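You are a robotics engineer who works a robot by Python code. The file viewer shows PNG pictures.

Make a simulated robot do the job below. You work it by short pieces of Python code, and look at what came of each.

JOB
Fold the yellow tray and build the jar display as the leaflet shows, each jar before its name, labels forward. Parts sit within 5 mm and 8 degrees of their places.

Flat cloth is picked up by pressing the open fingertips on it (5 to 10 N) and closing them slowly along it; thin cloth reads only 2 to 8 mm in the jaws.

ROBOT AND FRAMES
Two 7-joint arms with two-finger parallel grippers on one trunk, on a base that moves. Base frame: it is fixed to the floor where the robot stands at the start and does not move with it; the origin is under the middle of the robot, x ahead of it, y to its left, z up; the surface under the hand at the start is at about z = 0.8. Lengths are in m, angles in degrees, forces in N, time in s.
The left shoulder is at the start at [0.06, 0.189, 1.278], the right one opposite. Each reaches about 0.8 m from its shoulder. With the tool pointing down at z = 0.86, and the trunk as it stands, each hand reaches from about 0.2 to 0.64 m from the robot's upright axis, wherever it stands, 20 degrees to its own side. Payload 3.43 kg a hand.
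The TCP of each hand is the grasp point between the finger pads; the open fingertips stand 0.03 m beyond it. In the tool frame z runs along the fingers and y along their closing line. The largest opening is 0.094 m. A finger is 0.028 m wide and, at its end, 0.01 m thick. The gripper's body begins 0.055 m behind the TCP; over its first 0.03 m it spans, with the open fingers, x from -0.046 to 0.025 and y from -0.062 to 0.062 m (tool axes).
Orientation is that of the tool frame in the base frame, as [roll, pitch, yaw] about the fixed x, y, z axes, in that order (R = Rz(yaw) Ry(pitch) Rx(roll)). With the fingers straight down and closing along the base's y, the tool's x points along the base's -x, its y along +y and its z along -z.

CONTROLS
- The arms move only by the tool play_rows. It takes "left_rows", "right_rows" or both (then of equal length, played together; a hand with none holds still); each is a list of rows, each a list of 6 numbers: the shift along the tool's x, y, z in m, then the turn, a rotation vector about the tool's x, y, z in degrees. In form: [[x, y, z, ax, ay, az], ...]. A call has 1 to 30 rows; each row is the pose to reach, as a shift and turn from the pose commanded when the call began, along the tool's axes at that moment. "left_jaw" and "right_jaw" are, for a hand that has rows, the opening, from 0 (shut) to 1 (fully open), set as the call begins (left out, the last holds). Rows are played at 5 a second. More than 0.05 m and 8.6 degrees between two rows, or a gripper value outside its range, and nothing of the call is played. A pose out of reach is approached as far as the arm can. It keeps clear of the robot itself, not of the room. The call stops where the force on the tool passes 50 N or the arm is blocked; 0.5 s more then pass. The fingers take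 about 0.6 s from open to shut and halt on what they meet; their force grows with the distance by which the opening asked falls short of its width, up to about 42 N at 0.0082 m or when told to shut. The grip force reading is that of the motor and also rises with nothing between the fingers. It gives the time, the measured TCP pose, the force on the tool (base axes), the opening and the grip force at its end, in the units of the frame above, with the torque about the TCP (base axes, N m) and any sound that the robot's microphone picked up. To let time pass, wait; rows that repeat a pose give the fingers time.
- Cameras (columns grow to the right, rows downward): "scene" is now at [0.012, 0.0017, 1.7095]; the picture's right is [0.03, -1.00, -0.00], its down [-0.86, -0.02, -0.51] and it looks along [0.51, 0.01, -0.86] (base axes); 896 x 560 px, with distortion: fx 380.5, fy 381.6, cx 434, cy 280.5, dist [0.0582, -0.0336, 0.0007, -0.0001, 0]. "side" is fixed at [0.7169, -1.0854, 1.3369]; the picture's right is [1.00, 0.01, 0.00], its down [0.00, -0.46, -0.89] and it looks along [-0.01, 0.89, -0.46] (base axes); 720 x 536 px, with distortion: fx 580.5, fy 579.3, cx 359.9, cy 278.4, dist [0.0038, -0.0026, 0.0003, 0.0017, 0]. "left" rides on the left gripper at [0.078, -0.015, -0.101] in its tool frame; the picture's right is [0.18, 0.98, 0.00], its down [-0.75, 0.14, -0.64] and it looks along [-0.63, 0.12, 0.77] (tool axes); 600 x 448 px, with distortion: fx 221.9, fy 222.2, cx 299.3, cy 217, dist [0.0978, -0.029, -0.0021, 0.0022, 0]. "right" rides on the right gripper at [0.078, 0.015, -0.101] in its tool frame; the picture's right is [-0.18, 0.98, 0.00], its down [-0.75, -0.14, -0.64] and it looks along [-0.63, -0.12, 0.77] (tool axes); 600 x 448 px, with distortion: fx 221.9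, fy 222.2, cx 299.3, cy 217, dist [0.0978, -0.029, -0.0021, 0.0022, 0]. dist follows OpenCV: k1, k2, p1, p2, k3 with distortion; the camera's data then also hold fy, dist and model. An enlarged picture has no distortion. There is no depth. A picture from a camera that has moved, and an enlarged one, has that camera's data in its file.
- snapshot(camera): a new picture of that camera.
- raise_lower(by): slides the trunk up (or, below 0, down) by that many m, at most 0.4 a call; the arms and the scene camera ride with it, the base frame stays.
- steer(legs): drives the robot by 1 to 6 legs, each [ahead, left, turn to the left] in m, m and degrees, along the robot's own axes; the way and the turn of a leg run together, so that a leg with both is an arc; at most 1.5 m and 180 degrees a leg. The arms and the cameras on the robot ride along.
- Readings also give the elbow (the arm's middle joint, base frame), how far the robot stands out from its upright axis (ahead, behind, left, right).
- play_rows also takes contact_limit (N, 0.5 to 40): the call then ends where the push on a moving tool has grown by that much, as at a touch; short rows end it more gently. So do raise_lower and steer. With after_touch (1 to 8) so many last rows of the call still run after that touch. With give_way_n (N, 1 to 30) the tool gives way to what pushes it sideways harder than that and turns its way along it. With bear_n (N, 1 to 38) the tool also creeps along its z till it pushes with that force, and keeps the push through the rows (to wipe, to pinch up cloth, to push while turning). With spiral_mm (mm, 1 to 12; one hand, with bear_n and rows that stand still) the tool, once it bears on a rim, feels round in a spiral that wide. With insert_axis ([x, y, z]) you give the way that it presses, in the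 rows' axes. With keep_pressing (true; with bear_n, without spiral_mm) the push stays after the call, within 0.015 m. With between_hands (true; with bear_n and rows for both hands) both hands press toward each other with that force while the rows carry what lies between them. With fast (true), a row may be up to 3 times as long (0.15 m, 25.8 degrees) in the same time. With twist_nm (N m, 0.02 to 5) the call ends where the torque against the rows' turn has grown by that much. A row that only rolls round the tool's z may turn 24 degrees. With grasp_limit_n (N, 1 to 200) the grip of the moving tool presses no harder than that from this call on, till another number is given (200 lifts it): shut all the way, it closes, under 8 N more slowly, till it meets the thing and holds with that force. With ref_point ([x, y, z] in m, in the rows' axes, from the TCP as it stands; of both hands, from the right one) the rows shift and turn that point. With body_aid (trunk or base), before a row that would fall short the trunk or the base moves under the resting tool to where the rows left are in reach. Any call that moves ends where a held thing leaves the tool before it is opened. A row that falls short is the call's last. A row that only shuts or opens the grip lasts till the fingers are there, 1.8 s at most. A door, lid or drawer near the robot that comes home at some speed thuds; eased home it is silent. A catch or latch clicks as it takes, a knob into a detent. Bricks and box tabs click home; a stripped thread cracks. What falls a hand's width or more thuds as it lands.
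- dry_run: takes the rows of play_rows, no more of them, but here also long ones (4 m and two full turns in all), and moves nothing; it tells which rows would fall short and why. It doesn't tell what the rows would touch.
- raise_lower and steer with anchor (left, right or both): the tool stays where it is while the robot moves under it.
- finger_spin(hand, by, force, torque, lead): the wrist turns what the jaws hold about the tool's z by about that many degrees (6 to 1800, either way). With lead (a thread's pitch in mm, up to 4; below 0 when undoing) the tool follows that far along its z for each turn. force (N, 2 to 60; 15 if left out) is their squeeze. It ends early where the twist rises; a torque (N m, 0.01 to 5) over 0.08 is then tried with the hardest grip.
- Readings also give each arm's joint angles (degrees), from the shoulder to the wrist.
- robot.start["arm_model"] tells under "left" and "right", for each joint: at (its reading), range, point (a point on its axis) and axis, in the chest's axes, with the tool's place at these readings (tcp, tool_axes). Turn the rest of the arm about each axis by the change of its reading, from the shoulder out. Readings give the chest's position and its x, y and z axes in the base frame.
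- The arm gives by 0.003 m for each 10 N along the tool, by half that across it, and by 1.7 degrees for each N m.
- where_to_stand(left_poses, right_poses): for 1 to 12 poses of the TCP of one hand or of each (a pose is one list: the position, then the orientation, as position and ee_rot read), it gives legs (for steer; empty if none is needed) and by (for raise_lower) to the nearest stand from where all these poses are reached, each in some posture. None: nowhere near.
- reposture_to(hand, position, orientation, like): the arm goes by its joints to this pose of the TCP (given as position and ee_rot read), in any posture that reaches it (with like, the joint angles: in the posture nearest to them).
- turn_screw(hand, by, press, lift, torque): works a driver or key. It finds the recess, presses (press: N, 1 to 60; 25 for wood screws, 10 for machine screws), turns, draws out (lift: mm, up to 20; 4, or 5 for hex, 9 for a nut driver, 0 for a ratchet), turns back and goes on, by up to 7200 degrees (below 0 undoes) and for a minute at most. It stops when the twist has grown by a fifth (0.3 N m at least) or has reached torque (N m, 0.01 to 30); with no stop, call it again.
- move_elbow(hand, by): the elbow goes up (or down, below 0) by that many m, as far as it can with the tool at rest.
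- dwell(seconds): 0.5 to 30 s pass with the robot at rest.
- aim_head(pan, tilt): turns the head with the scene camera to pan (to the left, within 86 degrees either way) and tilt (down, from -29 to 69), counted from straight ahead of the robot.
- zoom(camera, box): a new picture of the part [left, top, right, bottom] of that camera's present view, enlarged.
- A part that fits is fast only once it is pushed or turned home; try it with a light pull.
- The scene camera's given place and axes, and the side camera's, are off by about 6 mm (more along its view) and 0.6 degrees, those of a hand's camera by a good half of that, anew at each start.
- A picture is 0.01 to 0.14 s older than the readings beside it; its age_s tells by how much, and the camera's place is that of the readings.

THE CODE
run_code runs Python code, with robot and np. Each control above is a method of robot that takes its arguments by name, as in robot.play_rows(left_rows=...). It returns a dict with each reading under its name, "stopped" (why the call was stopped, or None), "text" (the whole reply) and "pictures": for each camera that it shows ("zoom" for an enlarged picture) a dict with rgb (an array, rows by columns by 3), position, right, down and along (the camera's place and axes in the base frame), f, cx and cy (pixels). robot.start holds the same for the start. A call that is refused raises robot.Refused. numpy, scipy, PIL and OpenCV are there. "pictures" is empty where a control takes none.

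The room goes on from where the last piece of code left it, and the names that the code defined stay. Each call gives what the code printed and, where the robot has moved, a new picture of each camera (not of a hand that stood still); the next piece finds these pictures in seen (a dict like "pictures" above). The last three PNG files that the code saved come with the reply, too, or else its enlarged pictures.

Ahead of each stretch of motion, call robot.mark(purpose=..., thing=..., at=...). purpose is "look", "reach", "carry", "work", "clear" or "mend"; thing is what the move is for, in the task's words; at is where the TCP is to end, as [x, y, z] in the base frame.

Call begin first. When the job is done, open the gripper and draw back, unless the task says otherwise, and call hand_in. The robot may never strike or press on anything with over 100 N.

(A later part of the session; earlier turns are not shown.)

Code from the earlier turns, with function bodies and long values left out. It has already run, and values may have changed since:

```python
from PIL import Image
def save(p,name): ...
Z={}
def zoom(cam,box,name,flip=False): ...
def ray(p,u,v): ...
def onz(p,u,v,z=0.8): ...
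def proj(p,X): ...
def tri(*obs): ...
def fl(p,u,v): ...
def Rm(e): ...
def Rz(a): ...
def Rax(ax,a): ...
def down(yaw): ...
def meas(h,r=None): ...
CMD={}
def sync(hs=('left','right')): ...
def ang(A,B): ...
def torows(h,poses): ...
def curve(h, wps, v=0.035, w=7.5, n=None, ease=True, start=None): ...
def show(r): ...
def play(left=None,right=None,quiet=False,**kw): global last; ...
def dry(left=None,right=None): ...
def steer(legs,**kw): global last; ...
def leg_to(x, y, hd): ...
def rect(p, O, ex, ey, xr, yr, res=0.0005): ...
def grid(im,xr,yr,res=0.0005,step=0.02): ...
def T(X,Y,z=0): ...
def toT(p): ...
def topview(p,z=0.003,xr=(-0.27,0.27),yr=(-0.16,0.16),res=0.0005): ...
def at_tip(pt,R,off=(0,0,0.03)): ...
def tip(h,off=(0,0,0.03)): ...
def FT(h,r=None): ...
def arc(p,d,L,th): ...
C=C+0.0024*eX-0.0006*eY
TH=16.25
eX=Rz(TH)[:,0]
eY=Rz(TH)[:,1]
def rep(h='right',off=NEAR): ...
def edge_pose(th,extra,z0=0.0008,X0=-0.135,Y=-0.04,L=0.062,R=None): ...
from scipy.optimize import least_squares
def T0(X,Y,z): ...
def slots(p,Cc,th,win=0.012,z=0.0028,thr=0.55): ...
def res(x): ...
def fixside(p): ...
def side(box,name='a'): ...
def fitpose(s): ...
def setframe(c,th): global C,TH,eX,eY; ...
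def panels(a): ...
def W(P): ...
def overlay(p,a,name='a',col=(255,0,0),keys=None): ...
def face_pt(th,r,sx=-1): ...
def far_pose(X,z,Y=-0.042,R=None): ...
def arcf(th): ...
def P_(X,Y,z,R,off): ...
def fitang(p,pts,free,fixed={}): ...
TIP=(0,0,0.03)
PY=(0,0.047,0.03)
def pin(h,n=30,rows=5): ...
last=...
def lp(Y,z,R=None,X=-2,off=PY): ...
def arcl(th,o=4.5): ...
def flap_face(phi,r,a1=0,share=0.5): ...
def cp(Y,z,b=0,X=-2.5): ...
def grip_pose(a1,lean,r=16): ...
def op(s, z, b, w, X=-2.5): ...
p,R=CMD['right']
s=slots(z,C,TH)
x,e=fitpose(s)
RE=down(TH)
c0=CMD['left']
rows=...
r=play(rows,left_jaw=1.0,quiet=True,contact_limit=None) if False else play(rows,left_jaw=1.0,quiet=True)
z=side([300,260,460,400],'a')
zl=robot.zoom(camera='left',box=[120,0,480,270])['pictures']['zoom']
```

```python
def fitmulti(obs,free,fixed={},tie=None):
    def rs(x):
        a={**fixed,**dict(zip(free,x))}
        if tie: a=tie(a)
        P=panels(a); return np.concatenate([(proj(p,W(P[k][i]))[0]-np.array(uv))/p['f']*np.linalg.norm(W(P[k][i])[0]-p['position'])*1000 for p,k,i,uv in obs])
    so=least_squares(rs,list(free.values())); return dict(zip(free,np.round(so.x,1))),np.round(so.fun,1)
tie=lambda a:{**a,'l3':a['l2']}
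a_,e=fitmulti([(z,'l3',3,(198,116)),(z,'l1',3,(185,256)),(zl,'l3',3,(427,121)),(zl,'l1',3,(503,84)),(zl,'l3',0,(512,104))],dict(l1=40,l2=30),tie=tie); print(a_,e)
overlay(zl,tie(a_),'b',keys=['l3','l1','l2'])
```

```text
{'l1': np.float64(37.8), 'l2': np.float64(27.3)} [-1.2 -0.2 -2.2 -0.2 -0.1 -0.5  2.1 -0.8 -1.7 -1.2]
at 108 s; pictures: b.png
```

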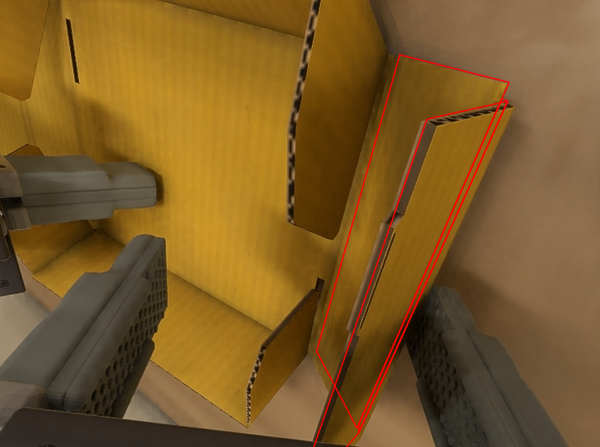

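```python
def wall_tip(a1,b=40,r=52):
    t=np.radians(a1); bb=np.radians(b)
    if a1>=90-b: return (109+r*np.cos(t)+1.4*np.sin(t),1.4+r*np.sin(t)-1.4*np.cos(t))
    c=(109+64*np.cos(t)+1.4*np.sin(t),1.4+64*np.sin(t)-1.4*np.cos(t)); return (c[0]-(64-r)*np.sin(bb),c[1]-(64-r)*np.cos(bb))
print([np.round(wall_tip(a),1) for a in (33,45,60,90,100)])
rows=[op(166,44,36,94,X=0),op(170,38,38,94,X=0),op(165,28,40,94,X=0),op(*wall_tip(33),40,94,X=0)]
rows+=[op(wall_tip(a)[0]-1,wall_tip(a)[1],40,94,X=0) for a in (44,56,68,80,90,97,101)]
dry(rows)
robot.mark(purpose='work',thing='yellow tray',at=list(rows[-1][0]))
r=play(rows+[rows[-1]]*2,quiet=True,contact_limit=None) if False else play(rows+[rows[-1]]*2,quiet=True); rep('left',PY)
z=side([300,260,460,400],'a'); overlay(z,dict(l1=100,l2=27,l3=27),'a',keys=['l1','l2','l3'])
zl=robot.zoom(camera='left',box=[120,0,480,270])['pictures']['zoom']; overlay(zl,dict(l1=100,l2=27,l3=27),'b',keys=['l3','l1','l2'])
```

```text
[array([155.7,  25.9]), array([147.5,  36.5]), array([136.2,  45.7]), array([110.4,  53.4]), array([101.3,  52.9])]
every row is in reach
None tip [ -2.3563 102.8589  50.8257] cmd [-0.     99.4522 52.7117] F [-0.4771  4.3176  0.08  ] T [0.21, 0.1, 0.01] other F [-4.2843 -3.4979 23.38  ]
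at 111 s; pictures: scene, left, side, a.png, b.png
```

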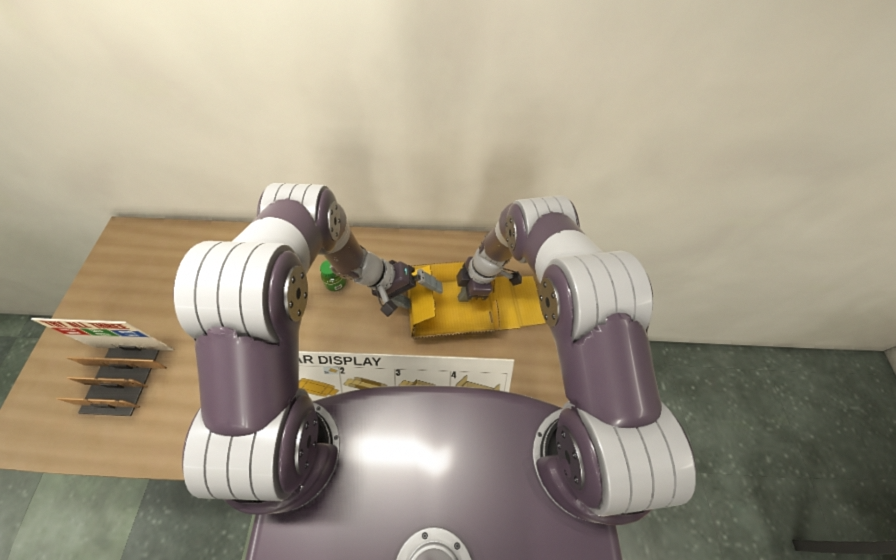

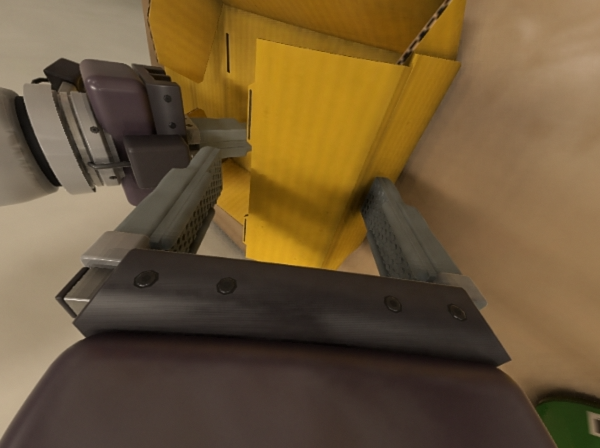

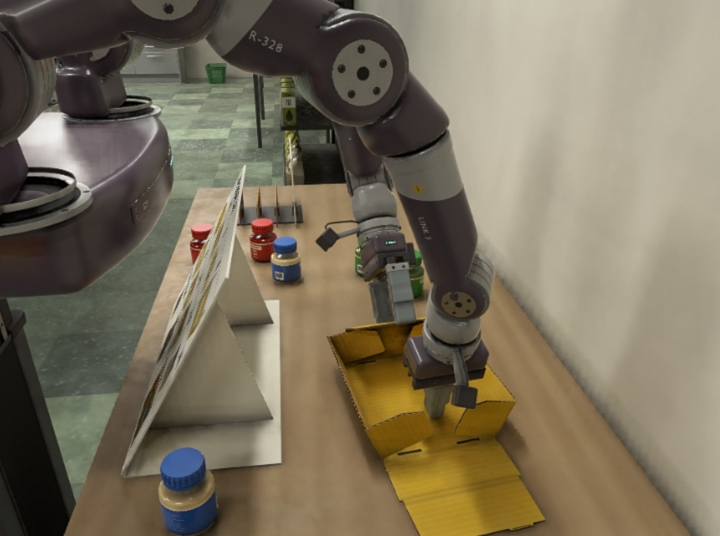

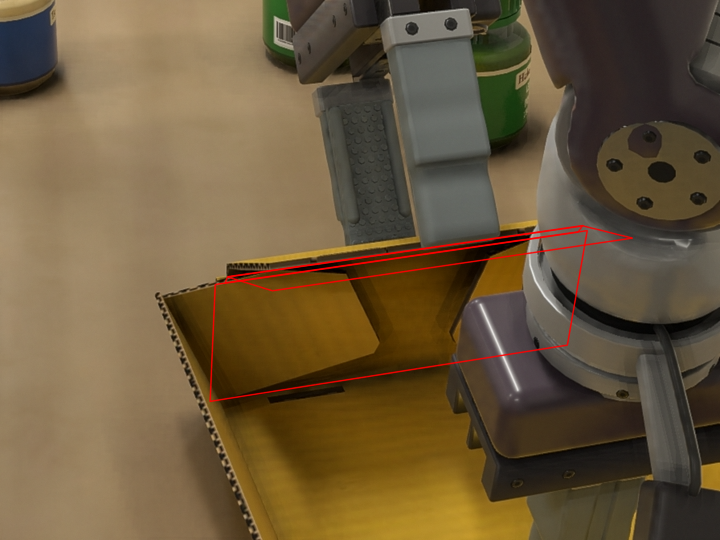

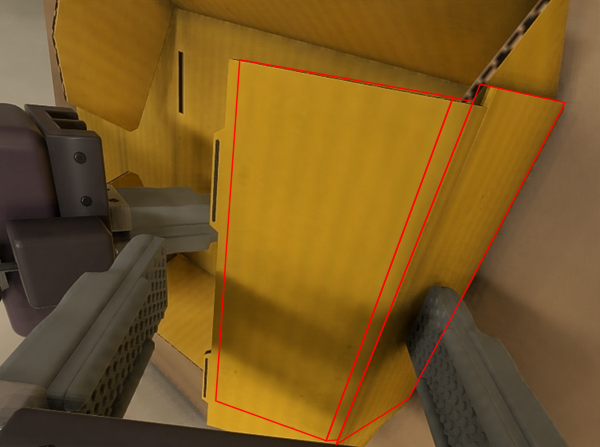

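```python
a_,e=fitmulti([(z,'l3',3,(227,270)),(zl,'l3',3,(230,60)),(zl,'l3',0,(467,102)),(zl,'l2',0,(488,108)),(zl,'l3',2,(207,431))],dict(l1=97,l2=22),tie=tie); print(a_,e)
P=panels(tie(a_)); p,R=meas('left')
for k,i in (('l3',3),('l3',0)):
    q=P[k][i].copy(); q[0]=0; print(k,i,q*1000,'tool',R.T@(W(q)[0]-p)*1000)
overlay(zl,tie(a_),'b',keys=['l3','l1','l2'])
zoom('scene',[370,250,480,340],'a')
```

```text
{'l1': np.float64(96.6), 'l2': np.float64(23.4)} [13.8 -6.7  2.3  1.2 -0.1 -0.3 -0.9 -1.   2.8 -4.2]
l3 3 [  0.      50.6264 106.0804] tool [ -2.3605 -28.4664  20.7197]
l3 0 [ 0.    98.394 70.605] tool [-2.3567 30.9521 17.6057]
at 111 s; pictures: b.png, a.png
```

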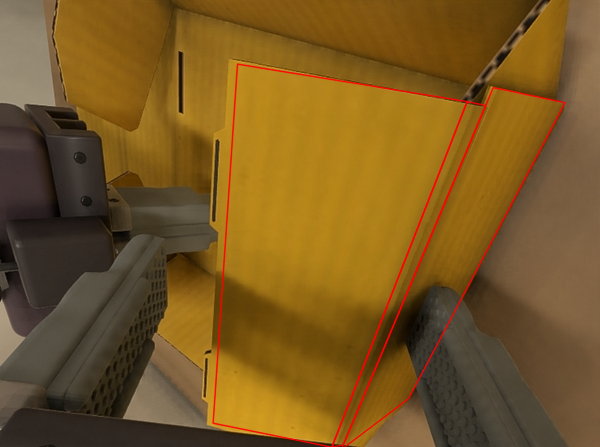

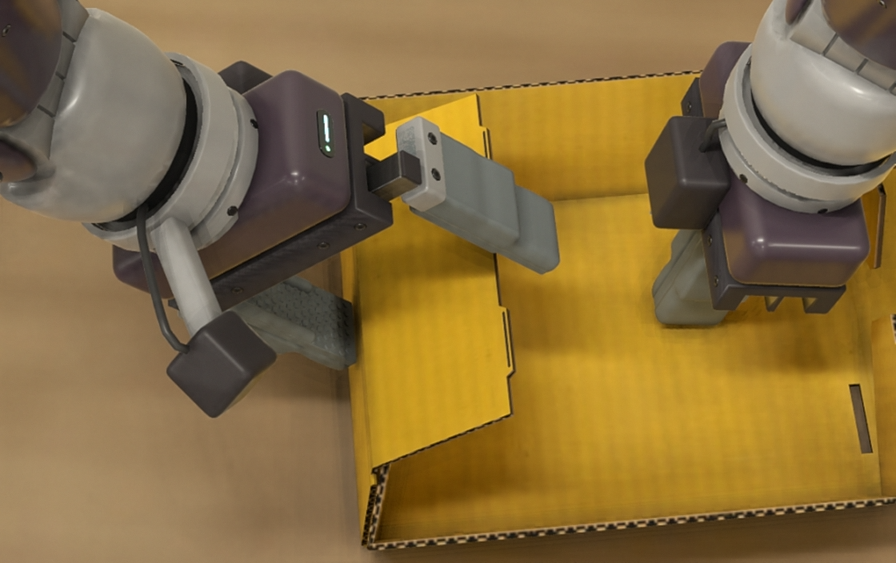

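```python
def onX(p,u,v,X):
    o,d=ray(p,u,v); t=(X-(o-C)@eX)/(d@eX); return o+t*d
def onY(p,u,v,Y):
    o,d=ray(p,u,v); t=(Y-(o-C)@eY)/(d@eY); return o+t*d
for uv,X in (((230,60),-0.0705),((207,431),0.0705),((467,102),-0.074),((488,108),-0.074),((565,103),-0.078)):
    q=onX(zl,*uv,X); print(toT(q)*1000,R.T@(q-p)*1000)
print(toT(onX(z,268,268,-0.0705))*1000, tri((zl,230,60),(z,268,268)))
side([350,305,400,345],'a')
```

```text
[-70.5     45.1251 103.4206] [ 68.1391 -31.0141  26.2793]
[ 70.5     52.6693 111.2434] [-72.8603 -30.179   15.4357]
[-74.      99.613   73.6484] [71.6434 29.9468 14.4875]
[-74.     105.3367  74.0852] [71.6438 34.0786 10.5024]
[-78.     112.0852  18.9553] [75.6444 74.4194 48.6793]
[-70.5     45.9541 101.8881] (array([ 0.704 , -0.3923,  0.9028]), [0.0002, 0.0002])
at 111 s; pictures: a.png
```

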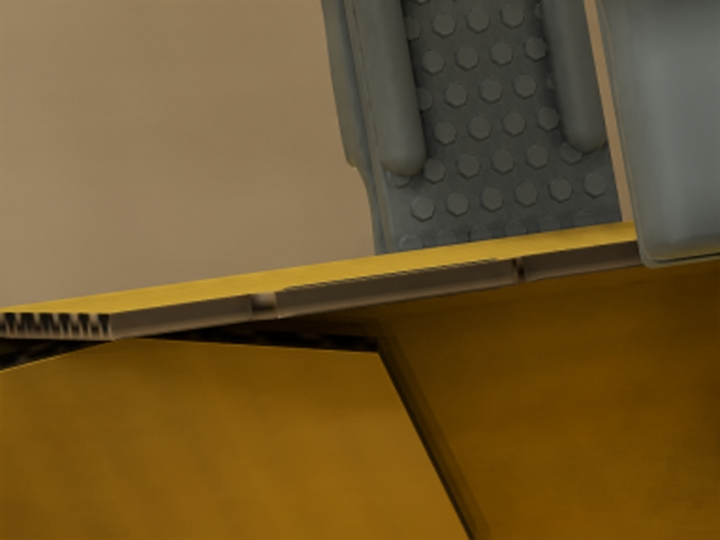

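```python
rows=[op(99.5,53,47,94,X=0),op(99.5,53.5,54,94,X=0)]
robot.mark(purpose='work',thing='yellow tray',at=list(op(109,53,0,54,X=0)[0]))
r=play(rows,quiet=True); rep('left',PY)
rows=[op(99.5,53.5,54,54,X=0)]*2+[op(s_,53.5,b,54,X=0) for s_,b in ((100.5,47),(102,39),(103.5,31),(105,23),(106.5,15),(108,7))]
r=play(rows,left_jaw=54/94,quiet=True); rep('left',(0,0.027,0.03)); print(r['left_opening'])
z=side([300,280,460,400],'a'); zoom('scene',[370,250,480,340],'b')
```

```text
None tip [ -3.2642 101.6278  51.143 ] cmd [ 0.  99.5 53.5] F [0.5752 4.1036 0.1   ] T [0.2, 0.11, 0.01] other F [-4.2478 -4.9047 23.2   ]
None tip [ -1.5273 107.5274  51.0929] cmd [  0.  108.   53.5] F [-1.9783  2.1415  0.    ] T [0.02, 0.01, 0.01] other F [-3.354  -2.5614 24.    ]
0.0652
at 114 s; pictures: scene, left, side, a.png, b.png
```

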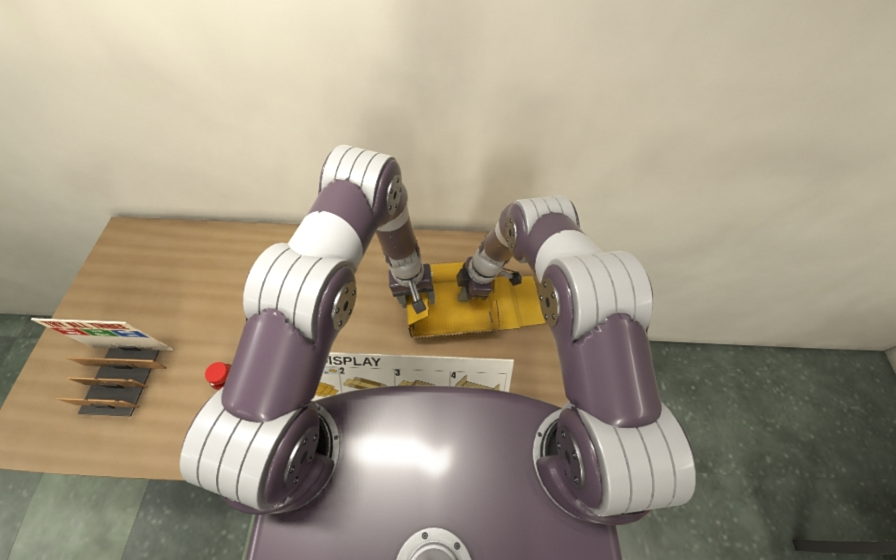

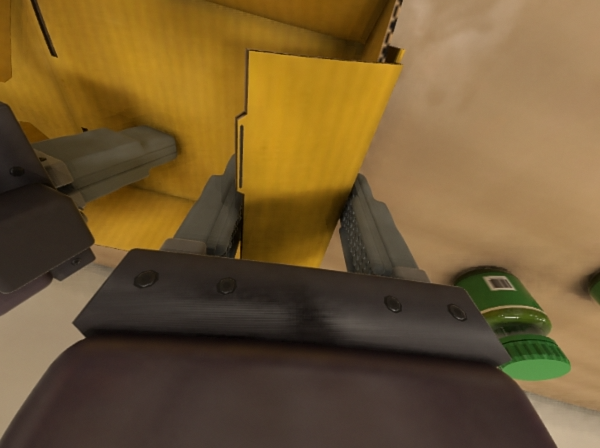

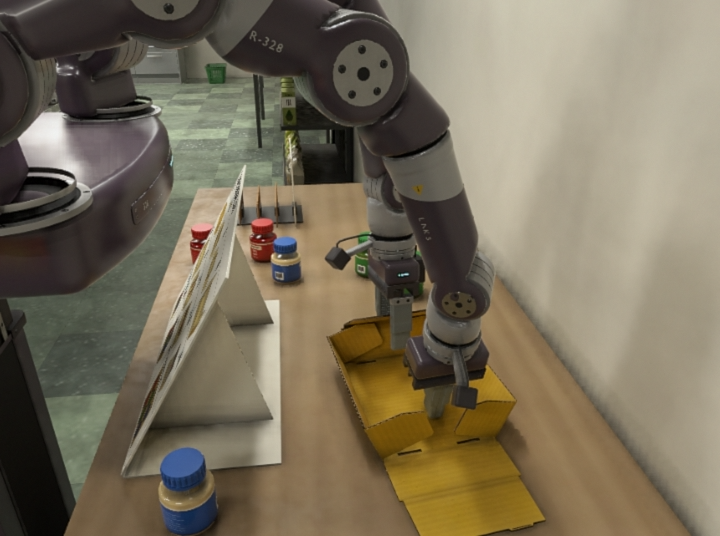

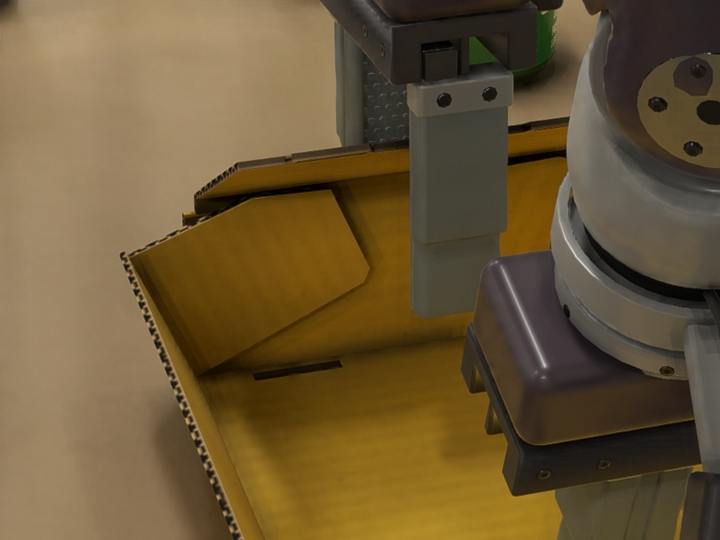

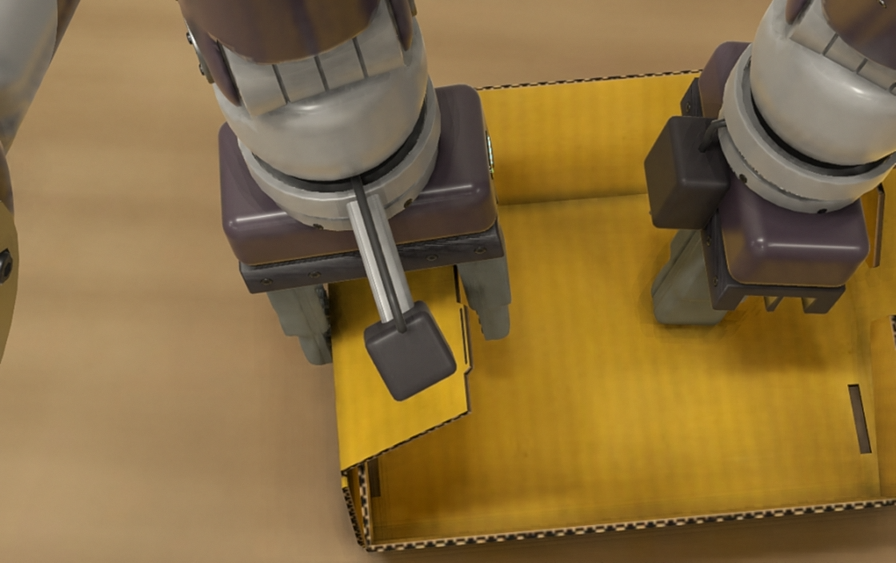

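```python
robot.mark(purpose='mend',thing='yellow tray',at=list(op(98,53,56,52,X=1)[0]))
rows=[op(s_,z_,b,88,X=1) for s_,z_,b in ((114,52,9),(110,52,16),(107,51,24),(105,51,32),(103.5,51,40),(102.5,51,48),(102,51,56))]
r=play(rows,left_jaw=88/94,quiet=True); rep('left',(0,0.044,0.03)); print(r['left_opening'])
zl=robot.zoom(camera='left',box=[120,0,480,270])['pictures']['zoom']; Image.fromarray(zl['rgb']).save('b.png')
z=side([300,280,460,400],'a'); zoom('scene',[370,250,480,340],'c')
```

```text
None tip [  1.5989 102.9961  49.548 ] cmd [  1. 102.  51.] F [0.1423 2.9799 0.7   ] T [0.14, 0.02, 0.04] other F [-4.5828 -3.5565 23.3   ]
0.0887
at 117 s; pictures: scene, left, side, b.png, a.png, c.png
```

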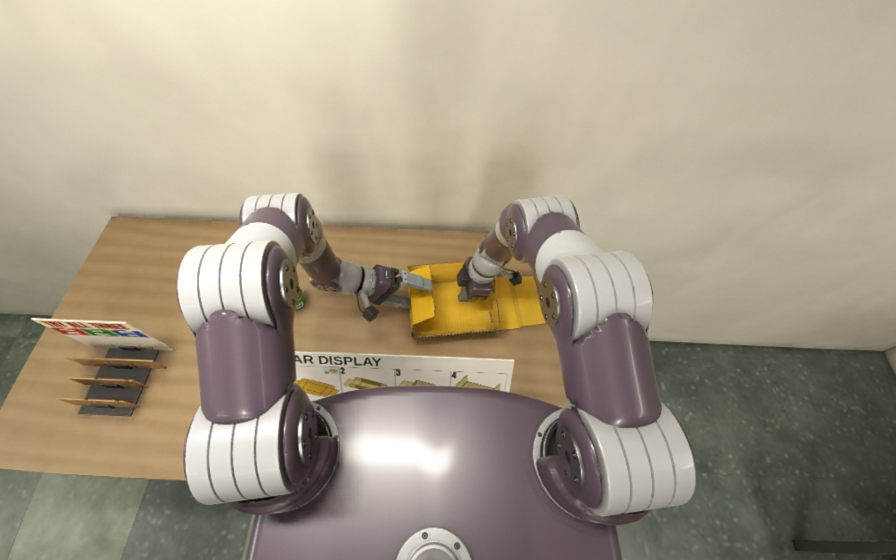

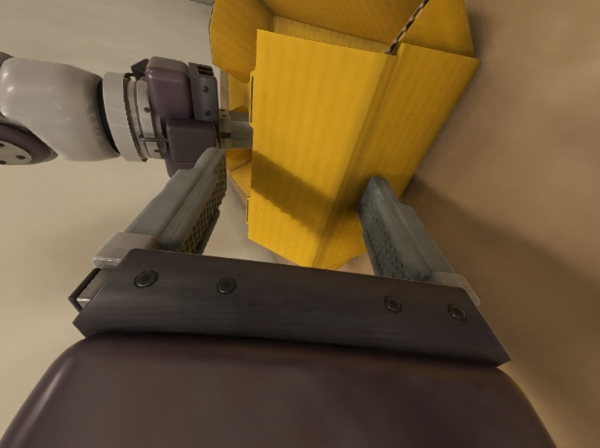

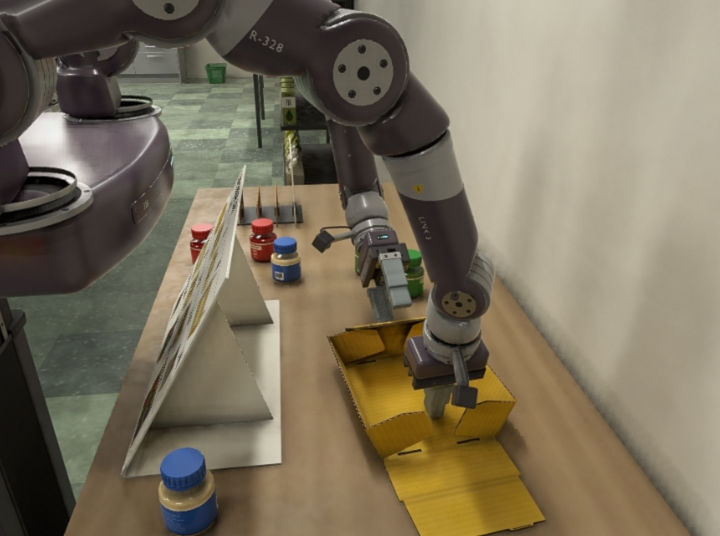

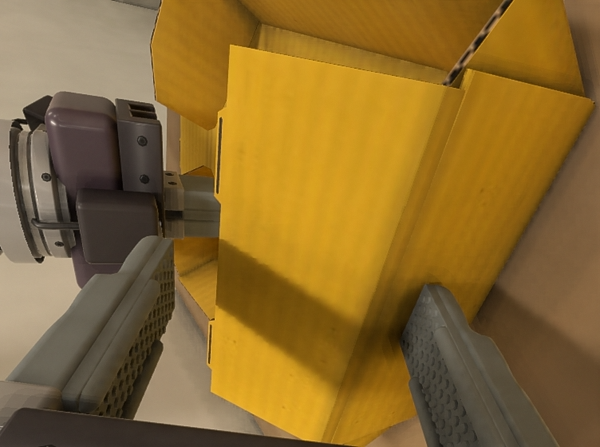

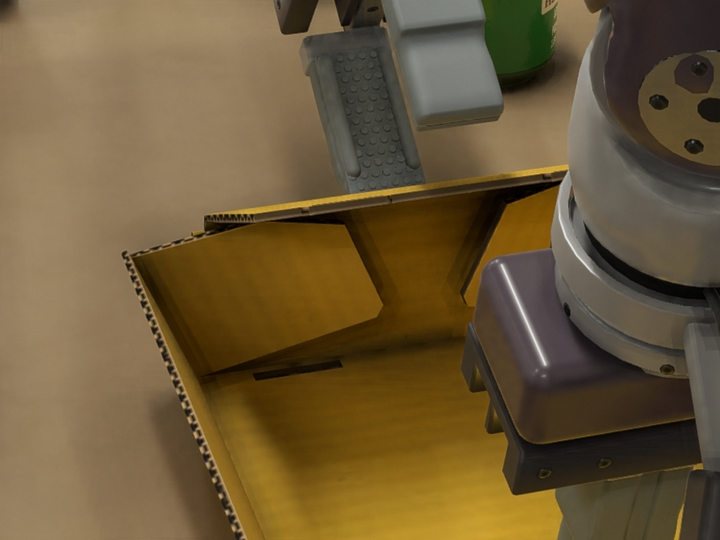

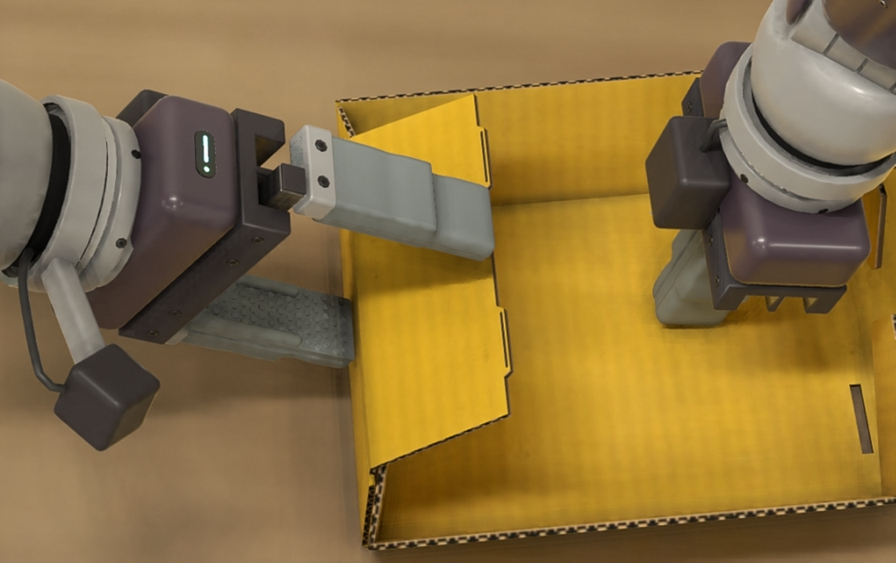

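```python
RB=lambda b:Rax(eX,-b)@RE
rows=[P_(1,s_,z_,RB(56),TIP) for s_,z_ in ((77.5,85),(78.5,81),(80.5,78),(83,76),(84.5,75.5))]
r=play(rows,left_jaw=54/94,quiet=True); rep('left',(0,0.027,0.03)); print(r['left_opening'],r['left_finger_force'])
z=side([300,280,460,400],'a'); zoom('scene',[370,250,480,340],'c')
```

```text
None tip [ -0.3444 101.6133  51.1132] cmd [ 1.     99.5982 53.116 ] F [1.1935 1.9431 1.2   ] T [0.12, -0.05, -0.02] other F [-4.2106 -3.3527 24.5   ]
0.0681 0.7
at 119 s; pictures: scene, left, side, a.png, c.png
```

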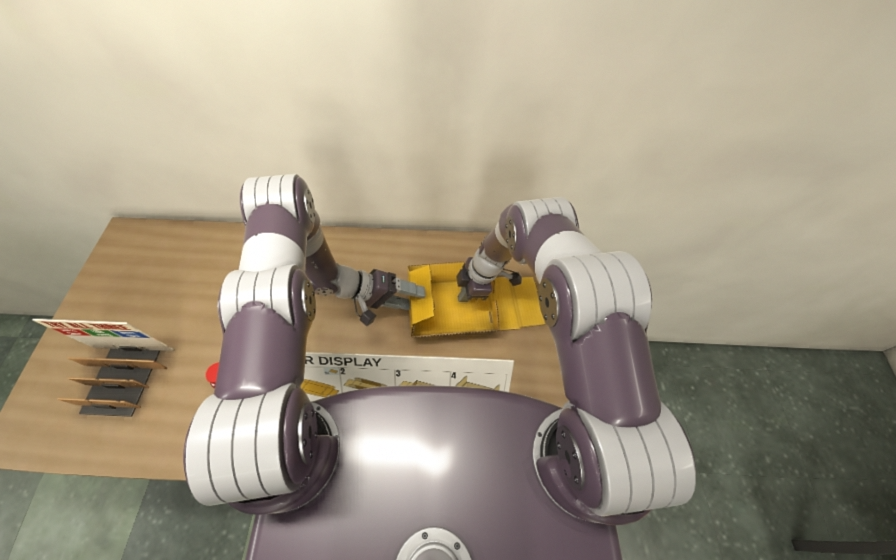

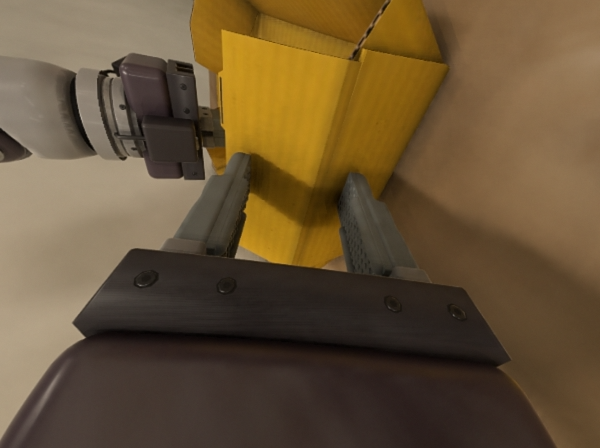

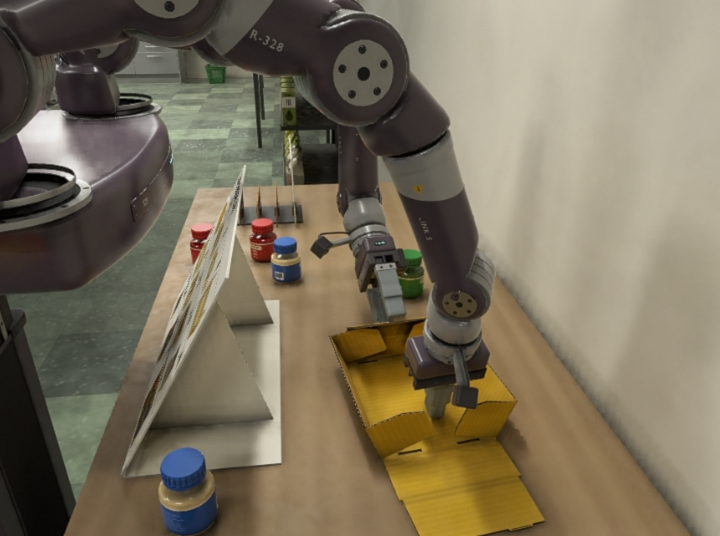

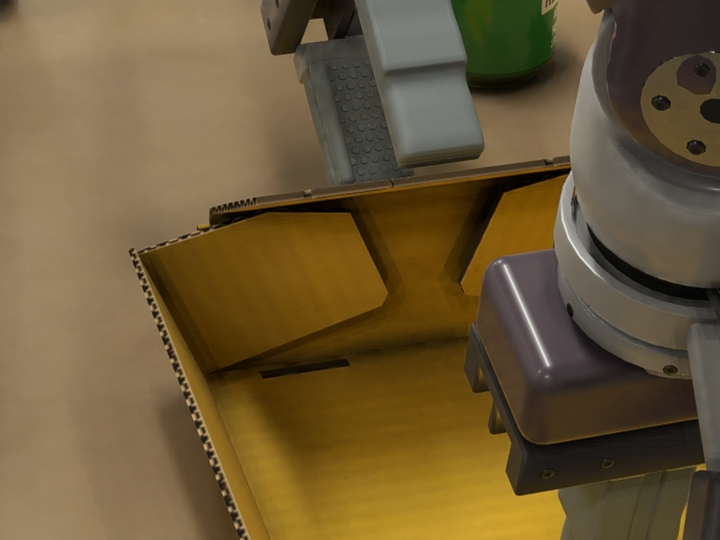

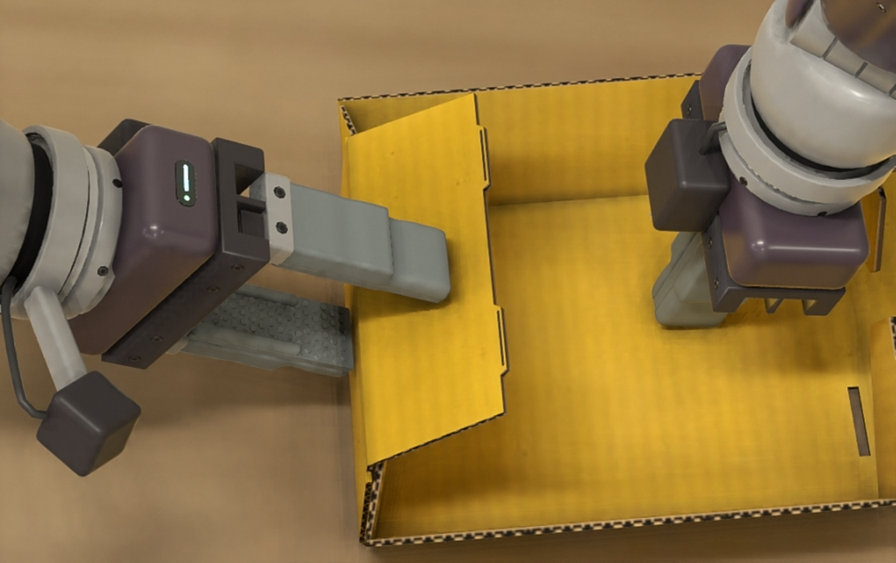

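```python
z=side([300,280,560,520],None); s=slots(z,C,TH); x,e=fitpose(s); print(s.keys(),x,e); setframe(x[:2],x[2]); RE=down(TH)
r=robot.snapshot(camera='left'); print(r.get('left_opening'))
rows=[op(s_,z_,b,54,X=0) for s_,z_,b in ((100.5,53,49),(102,53,41),(103.5,53,33),(105,53,25),(106.5,53,17),(108,53,9),(109,53,2))]
robot.mark(purpose='work',thing='yellow tray',at=list(rows[-1][0]))
r=play(rows,quiet=True); rep('left',(0,0.027,0.03)); print(r['left_opening'],r['left_finger_force'])
z=side([300,280,460,400],'a'); zoom('scene',[370,250,480,340],'c')
```

```text
dict_keys([(-1, -1), (-1, 1), (1, -1)]) [ 0.7868 -0.4147 15.2983] [ 0.5  0.3  0.1 -0.2 -0.6 -0.1]
None
stopped in row 7 (left hand): the force on the tool passed its limit at 65 N (the readings are from after the stop); the commanded pose is now the measured one tip [  3.9857 104.8659  69.516 ] cmd [  3.9857 104.8659  69.516 ] F [ 0.7799 -0.939   6.7   ] T [-0.18, -0.17, -0.01] other F [-2.7864  3.4577  8.5   ]
0.0534 2.0
at 121 s; hardest force stop 65 N; pictures: scene, left, side, a.png, c.png
```

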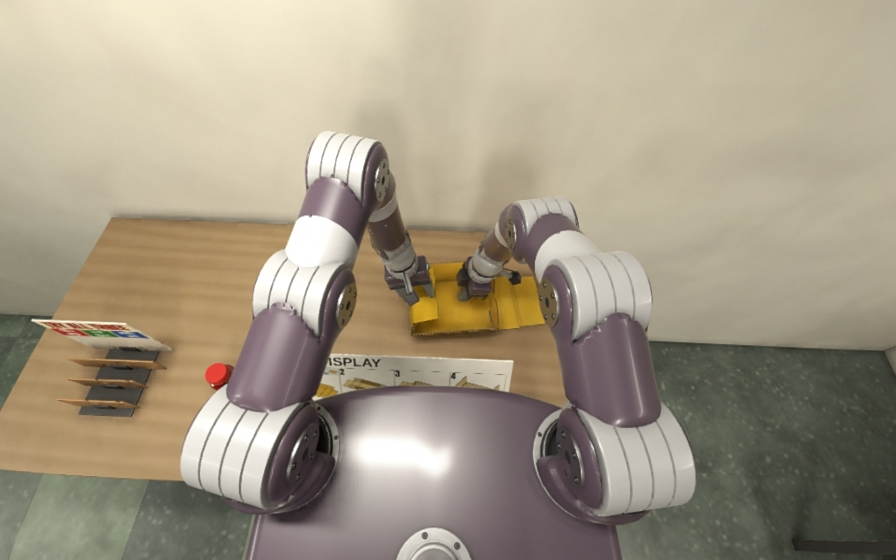

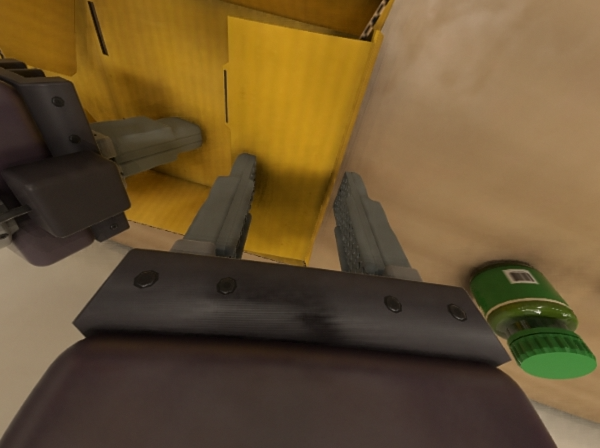

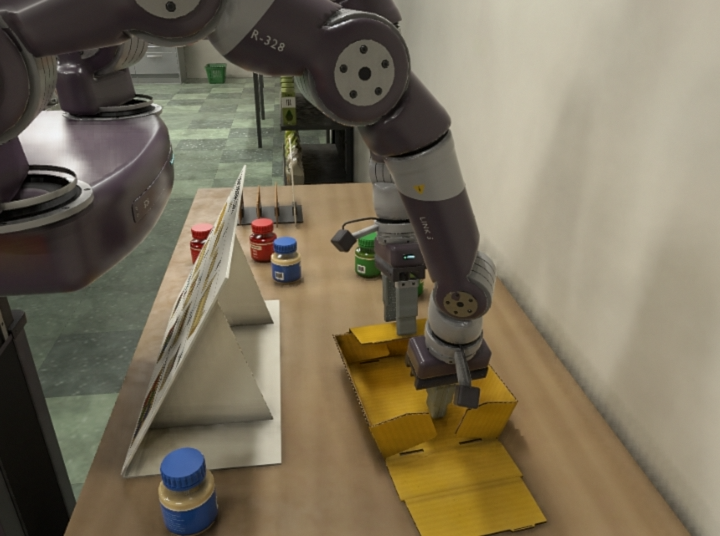

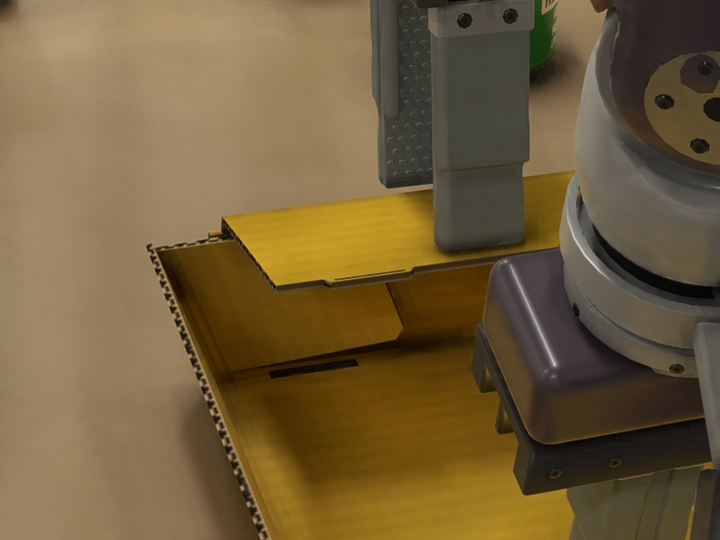

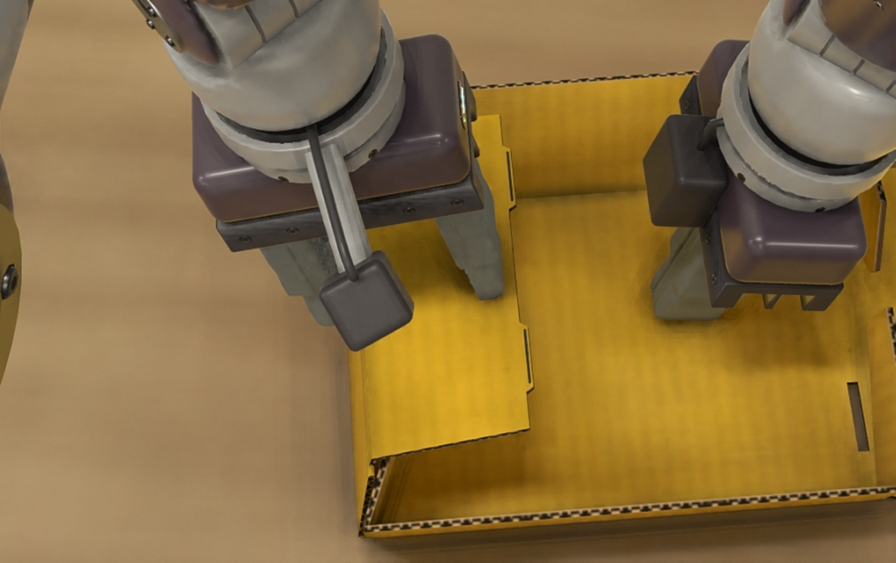

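```python
print(last['text'])
sync()
z=side([300,280,560,520],'a'); s=slots(z,C,TH); x,e=fitpose(s); print(s.keys(),x,e); setframe(x[:2],x[2]); RE=down(TH)
print('outer',tip('left',(0,0.0267,0.03)),'inner',tip('left',(0,-0.0267,0.03)))
z=side([320,300,420,375],'b')
zl=robot.zoom(camera='left',box=[180,0,440,200])['pictures']['zoom']; Image.fromarray(zl['rgb']).save('c.png')
```

```text
t: 121.3
left_position: [0.7687, -0.332, 0.9044]
left_ee_rot: [-168.2, -0.8, -165.1]
left_wrist_force: [1.0, -0.7, 6.7]
left_ft_torque: [-0.18, -0.17, -0.01]
left_opening: 0.0534
left_finger_force: 2.0
left_joint angles: [-13.2, 75.5, -12.9, 105.6, 53.9, 14.2, -33.7]
left_elbow: [0.6728, -0.2815, 1.361]
right_position: [0.818, -0.4526, 0.8359]
right_ee_rot: [-179.0, 14.4, -73.8]
right_wrist_force: [-3.6, 2.6, 8.5]
right_ft_torque: [0.05, 0.16, 0.0]
right_opening: 0.0
right_finger_force: 32.7
right_joint angles: [-8.9, 67.6, 35.6, 54.4, 35.6, 25.2, -121.0]
right_elbow: [0.6967, -0.5464, 1.2715]
left joints allow a turn about the tool's z of: [140.0, -200.0]
trunk travel left (down, up): [-0.854, 0.136]
robot x, y, heading: [0.3317, -0.4577, 8.8]
stands out: [0.537, 0.263, 0.267, 0.267]
chest position: [0.3332, -0.4582, 1.2804]
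chest axes: [[0.9873, 0.159, -0.0005], [-0.159, 0.9873, 0.0004], [0.0006, -0.0003, 1.0]]
head pan, tilt: [1.5, 59.6]
stops so far: 2, the hardest at 65 N
stopped in row 7 (left hand): the force on the tool passed its limit at 65 N (the readings are from after the stop); the commanded pose is now the measured one
dict_keys([(-1, -1), (-1, 1), (1, -1)]) [ 0.7894 -0.415  15.1798] [ 0.7  0.2  0.1 -0.1 -0.7 -0.1]
outer [  1.3545 105.4968  69.5773] inner [ 1.2517 53.2252 80.4964]
at 121 s; pictures: a.png, b.png, c.png
```

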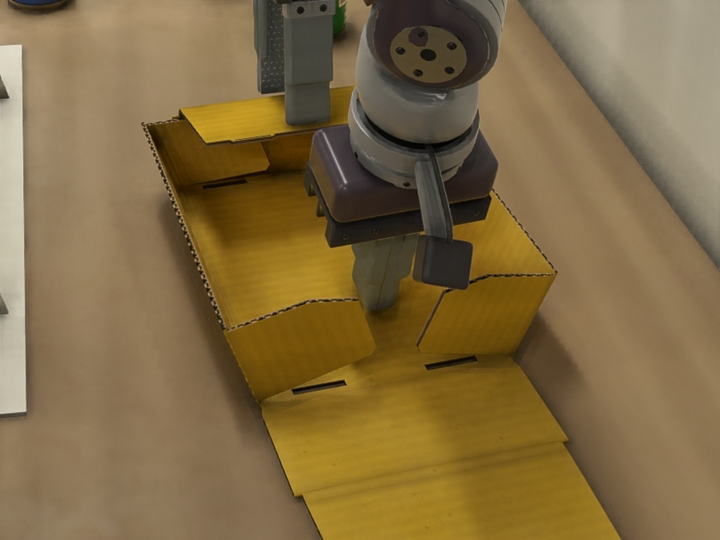

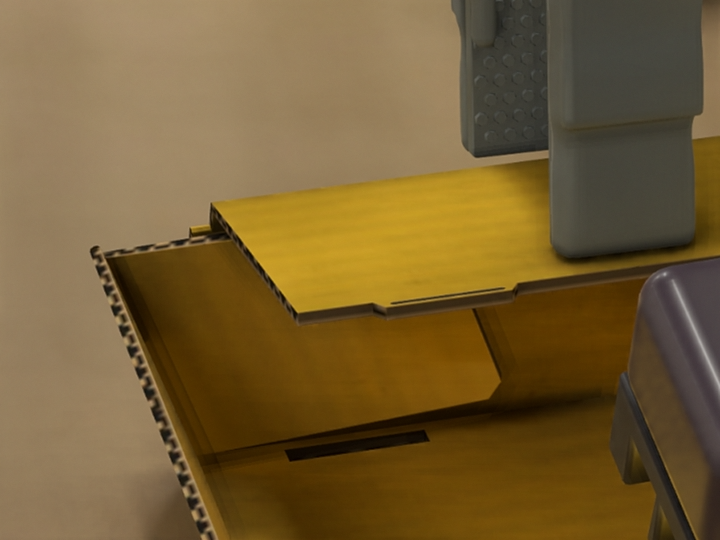

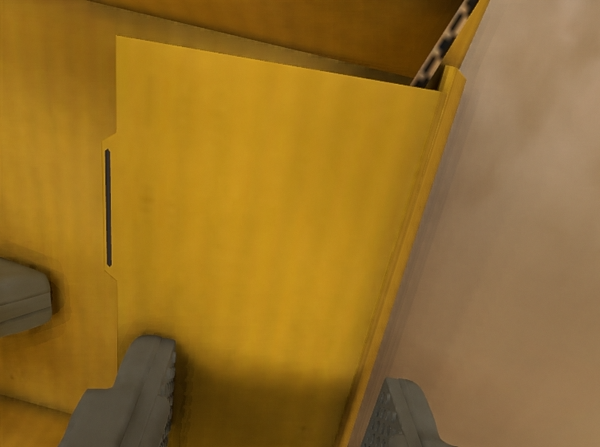

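```python
a_,e=fitmulti([(z,'l3',3,(298,317)),(z,'l3',0,(213,208)),(z,'l1',3,(190,231)),(z,'n',2,(95,250)),(z,'enl',2,(501,381)),(z,'enl',1,(490,399)),(zl,'l3',3,(117,38)),(zl,'l1',3,(452,68))],dict(l1=97,l2=30,l3=40,n=80,enl=105)); print(a_,e)
z2=Z['a']; b_,e=fitmulti([(z2,'f',3,(556,273)),(z2,'n',3,(227,331))],dict(f=75,n=80)); print(b_,e)
overlay(z,a_,'b',keys=['l3','l1','l2','n','enl'])
zoom('scene',[390,255,450,345],'c')
```

```text
{'l1': np.float64(99.1), 'l2': np.float64(26.8), 'l3': np.float64(41.6), 'n': np.float64(70.8), 'enl': np.float64(111.4)} [ 0.3 -0.6  0.1  2.3  0.2  0.5  0.3 -0.8 -0.5  0.  -0.8 -0.2  1.7  2.3 -1.3  1.7]
{'f': np.float64(70.3), 'n': np.float64(71.2)} [ 0.  -0.3 -0.6 -1.3]
at 121 s; pictures: b.png, c.png
```

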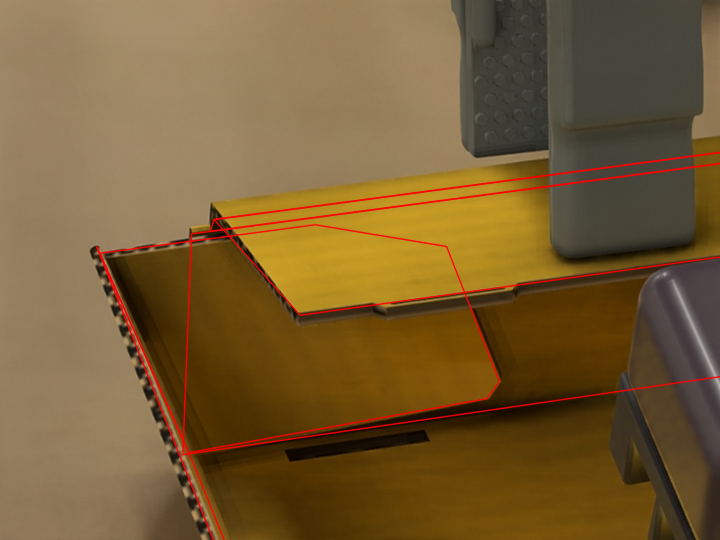

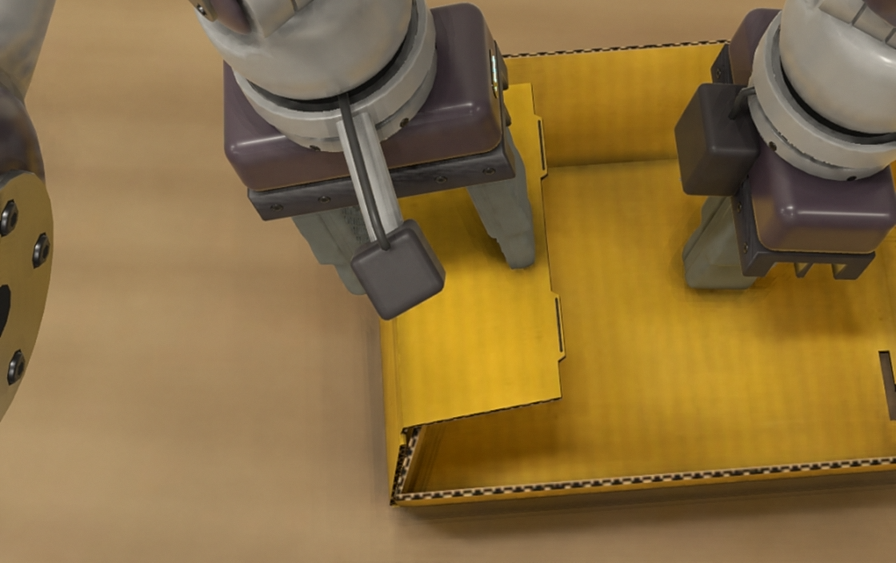

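```python
z=side([355,380,525,480],'a')
for k,v in (('enr',87),('efr',84)): pass
overlay(z,dict(n=71,f=70.3,enr=87,efr=84),'a',keys=['enr','efr'])
P=panels(dict(n=71,f=70.3,enr=87,efr=84)); print(P['enr']*1000,P['efr']*1000)
print(tip('right'))
```

```text
[[ -77.4767 -105.5       4.2366]
 [ -13.2696 -109.0588   26.3449]
 [ -10.7949 -109.2682   31.4274]
 [ -23.1665 -109.2682   67.3571]
 [ -50.6789 -107.9598   70.5753]
 [ -96.1969 -105.5      58.6039]] [[  77.5113 -105.5       4.2244]
 [  13.842  -112.6079   27.0213]
 [  11.4451 -113.026    32.1282]
 [  24.2547 -113.026    67.9041]
 [  51.7077 -110.4128   70.8205]
 [  96.8943 -105.5      58.359 ]]
[ 18.1347 -36.3398   6.8469]
at 121 s; pictures: a.png
```

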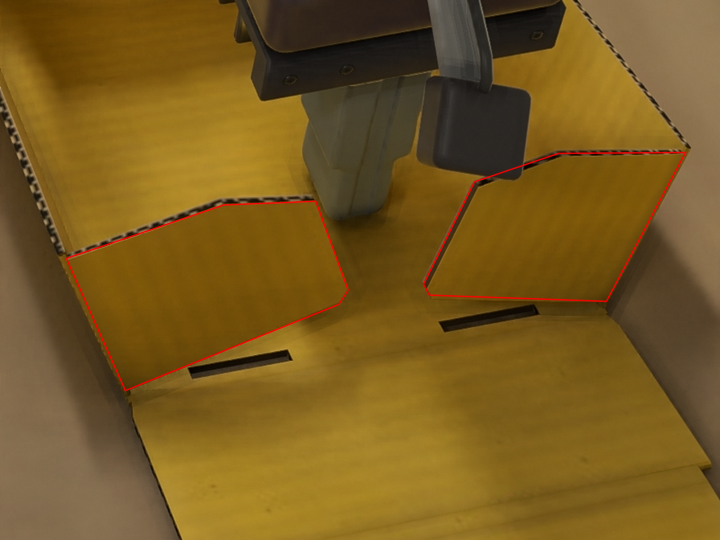

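```python
RR0=down(TH+90); RL0=down(TH-90)
robot.mark(purpose='mend',thing='yellow tray',at=list(P_(0.5,-109,71,RR0,TIP)[0]))
sync(['right'])
A=[P_(15,-37,22,Rax(eX,13)@RR0,TIP),P_(7,-42,52,Rax(eX,8)@RR0,TIP)]
r=play(right=A,quiet=True); rep('right',TIP)
sync(['right'])
B=curve('right',[P_(3,-60,80,Rax(eX,3)@RR0,TIP),P_(0.5,-98,84,RR0,TIP),P_(0.5,-109,76,RR0,TIP)],n=5)
r=play(right=B,right_jaw=1.0,quiet=True); rep('right',TIP)
z=side([355,360,525,480],'a')
```

```text
None tip [  9.3258 -42.2938  48.5069] cmd [  7. -42.  52.] F [0.5155 1.518  0.5   ] T [0.0, -0.02, -0.02] other F [-0.5776 -0.9831  7.1   ]
None tip [  -0.2105 -108.8294   74.5007] cmd [   0.5 -109.    76. ] F [-0.7003 -1.0534  0.    ] T [0.01, 0.0, 0.01] other F [ 1.1596 -1.4544  4.3   ]
at 124 s; pictures: scene, right, side, a.png
```

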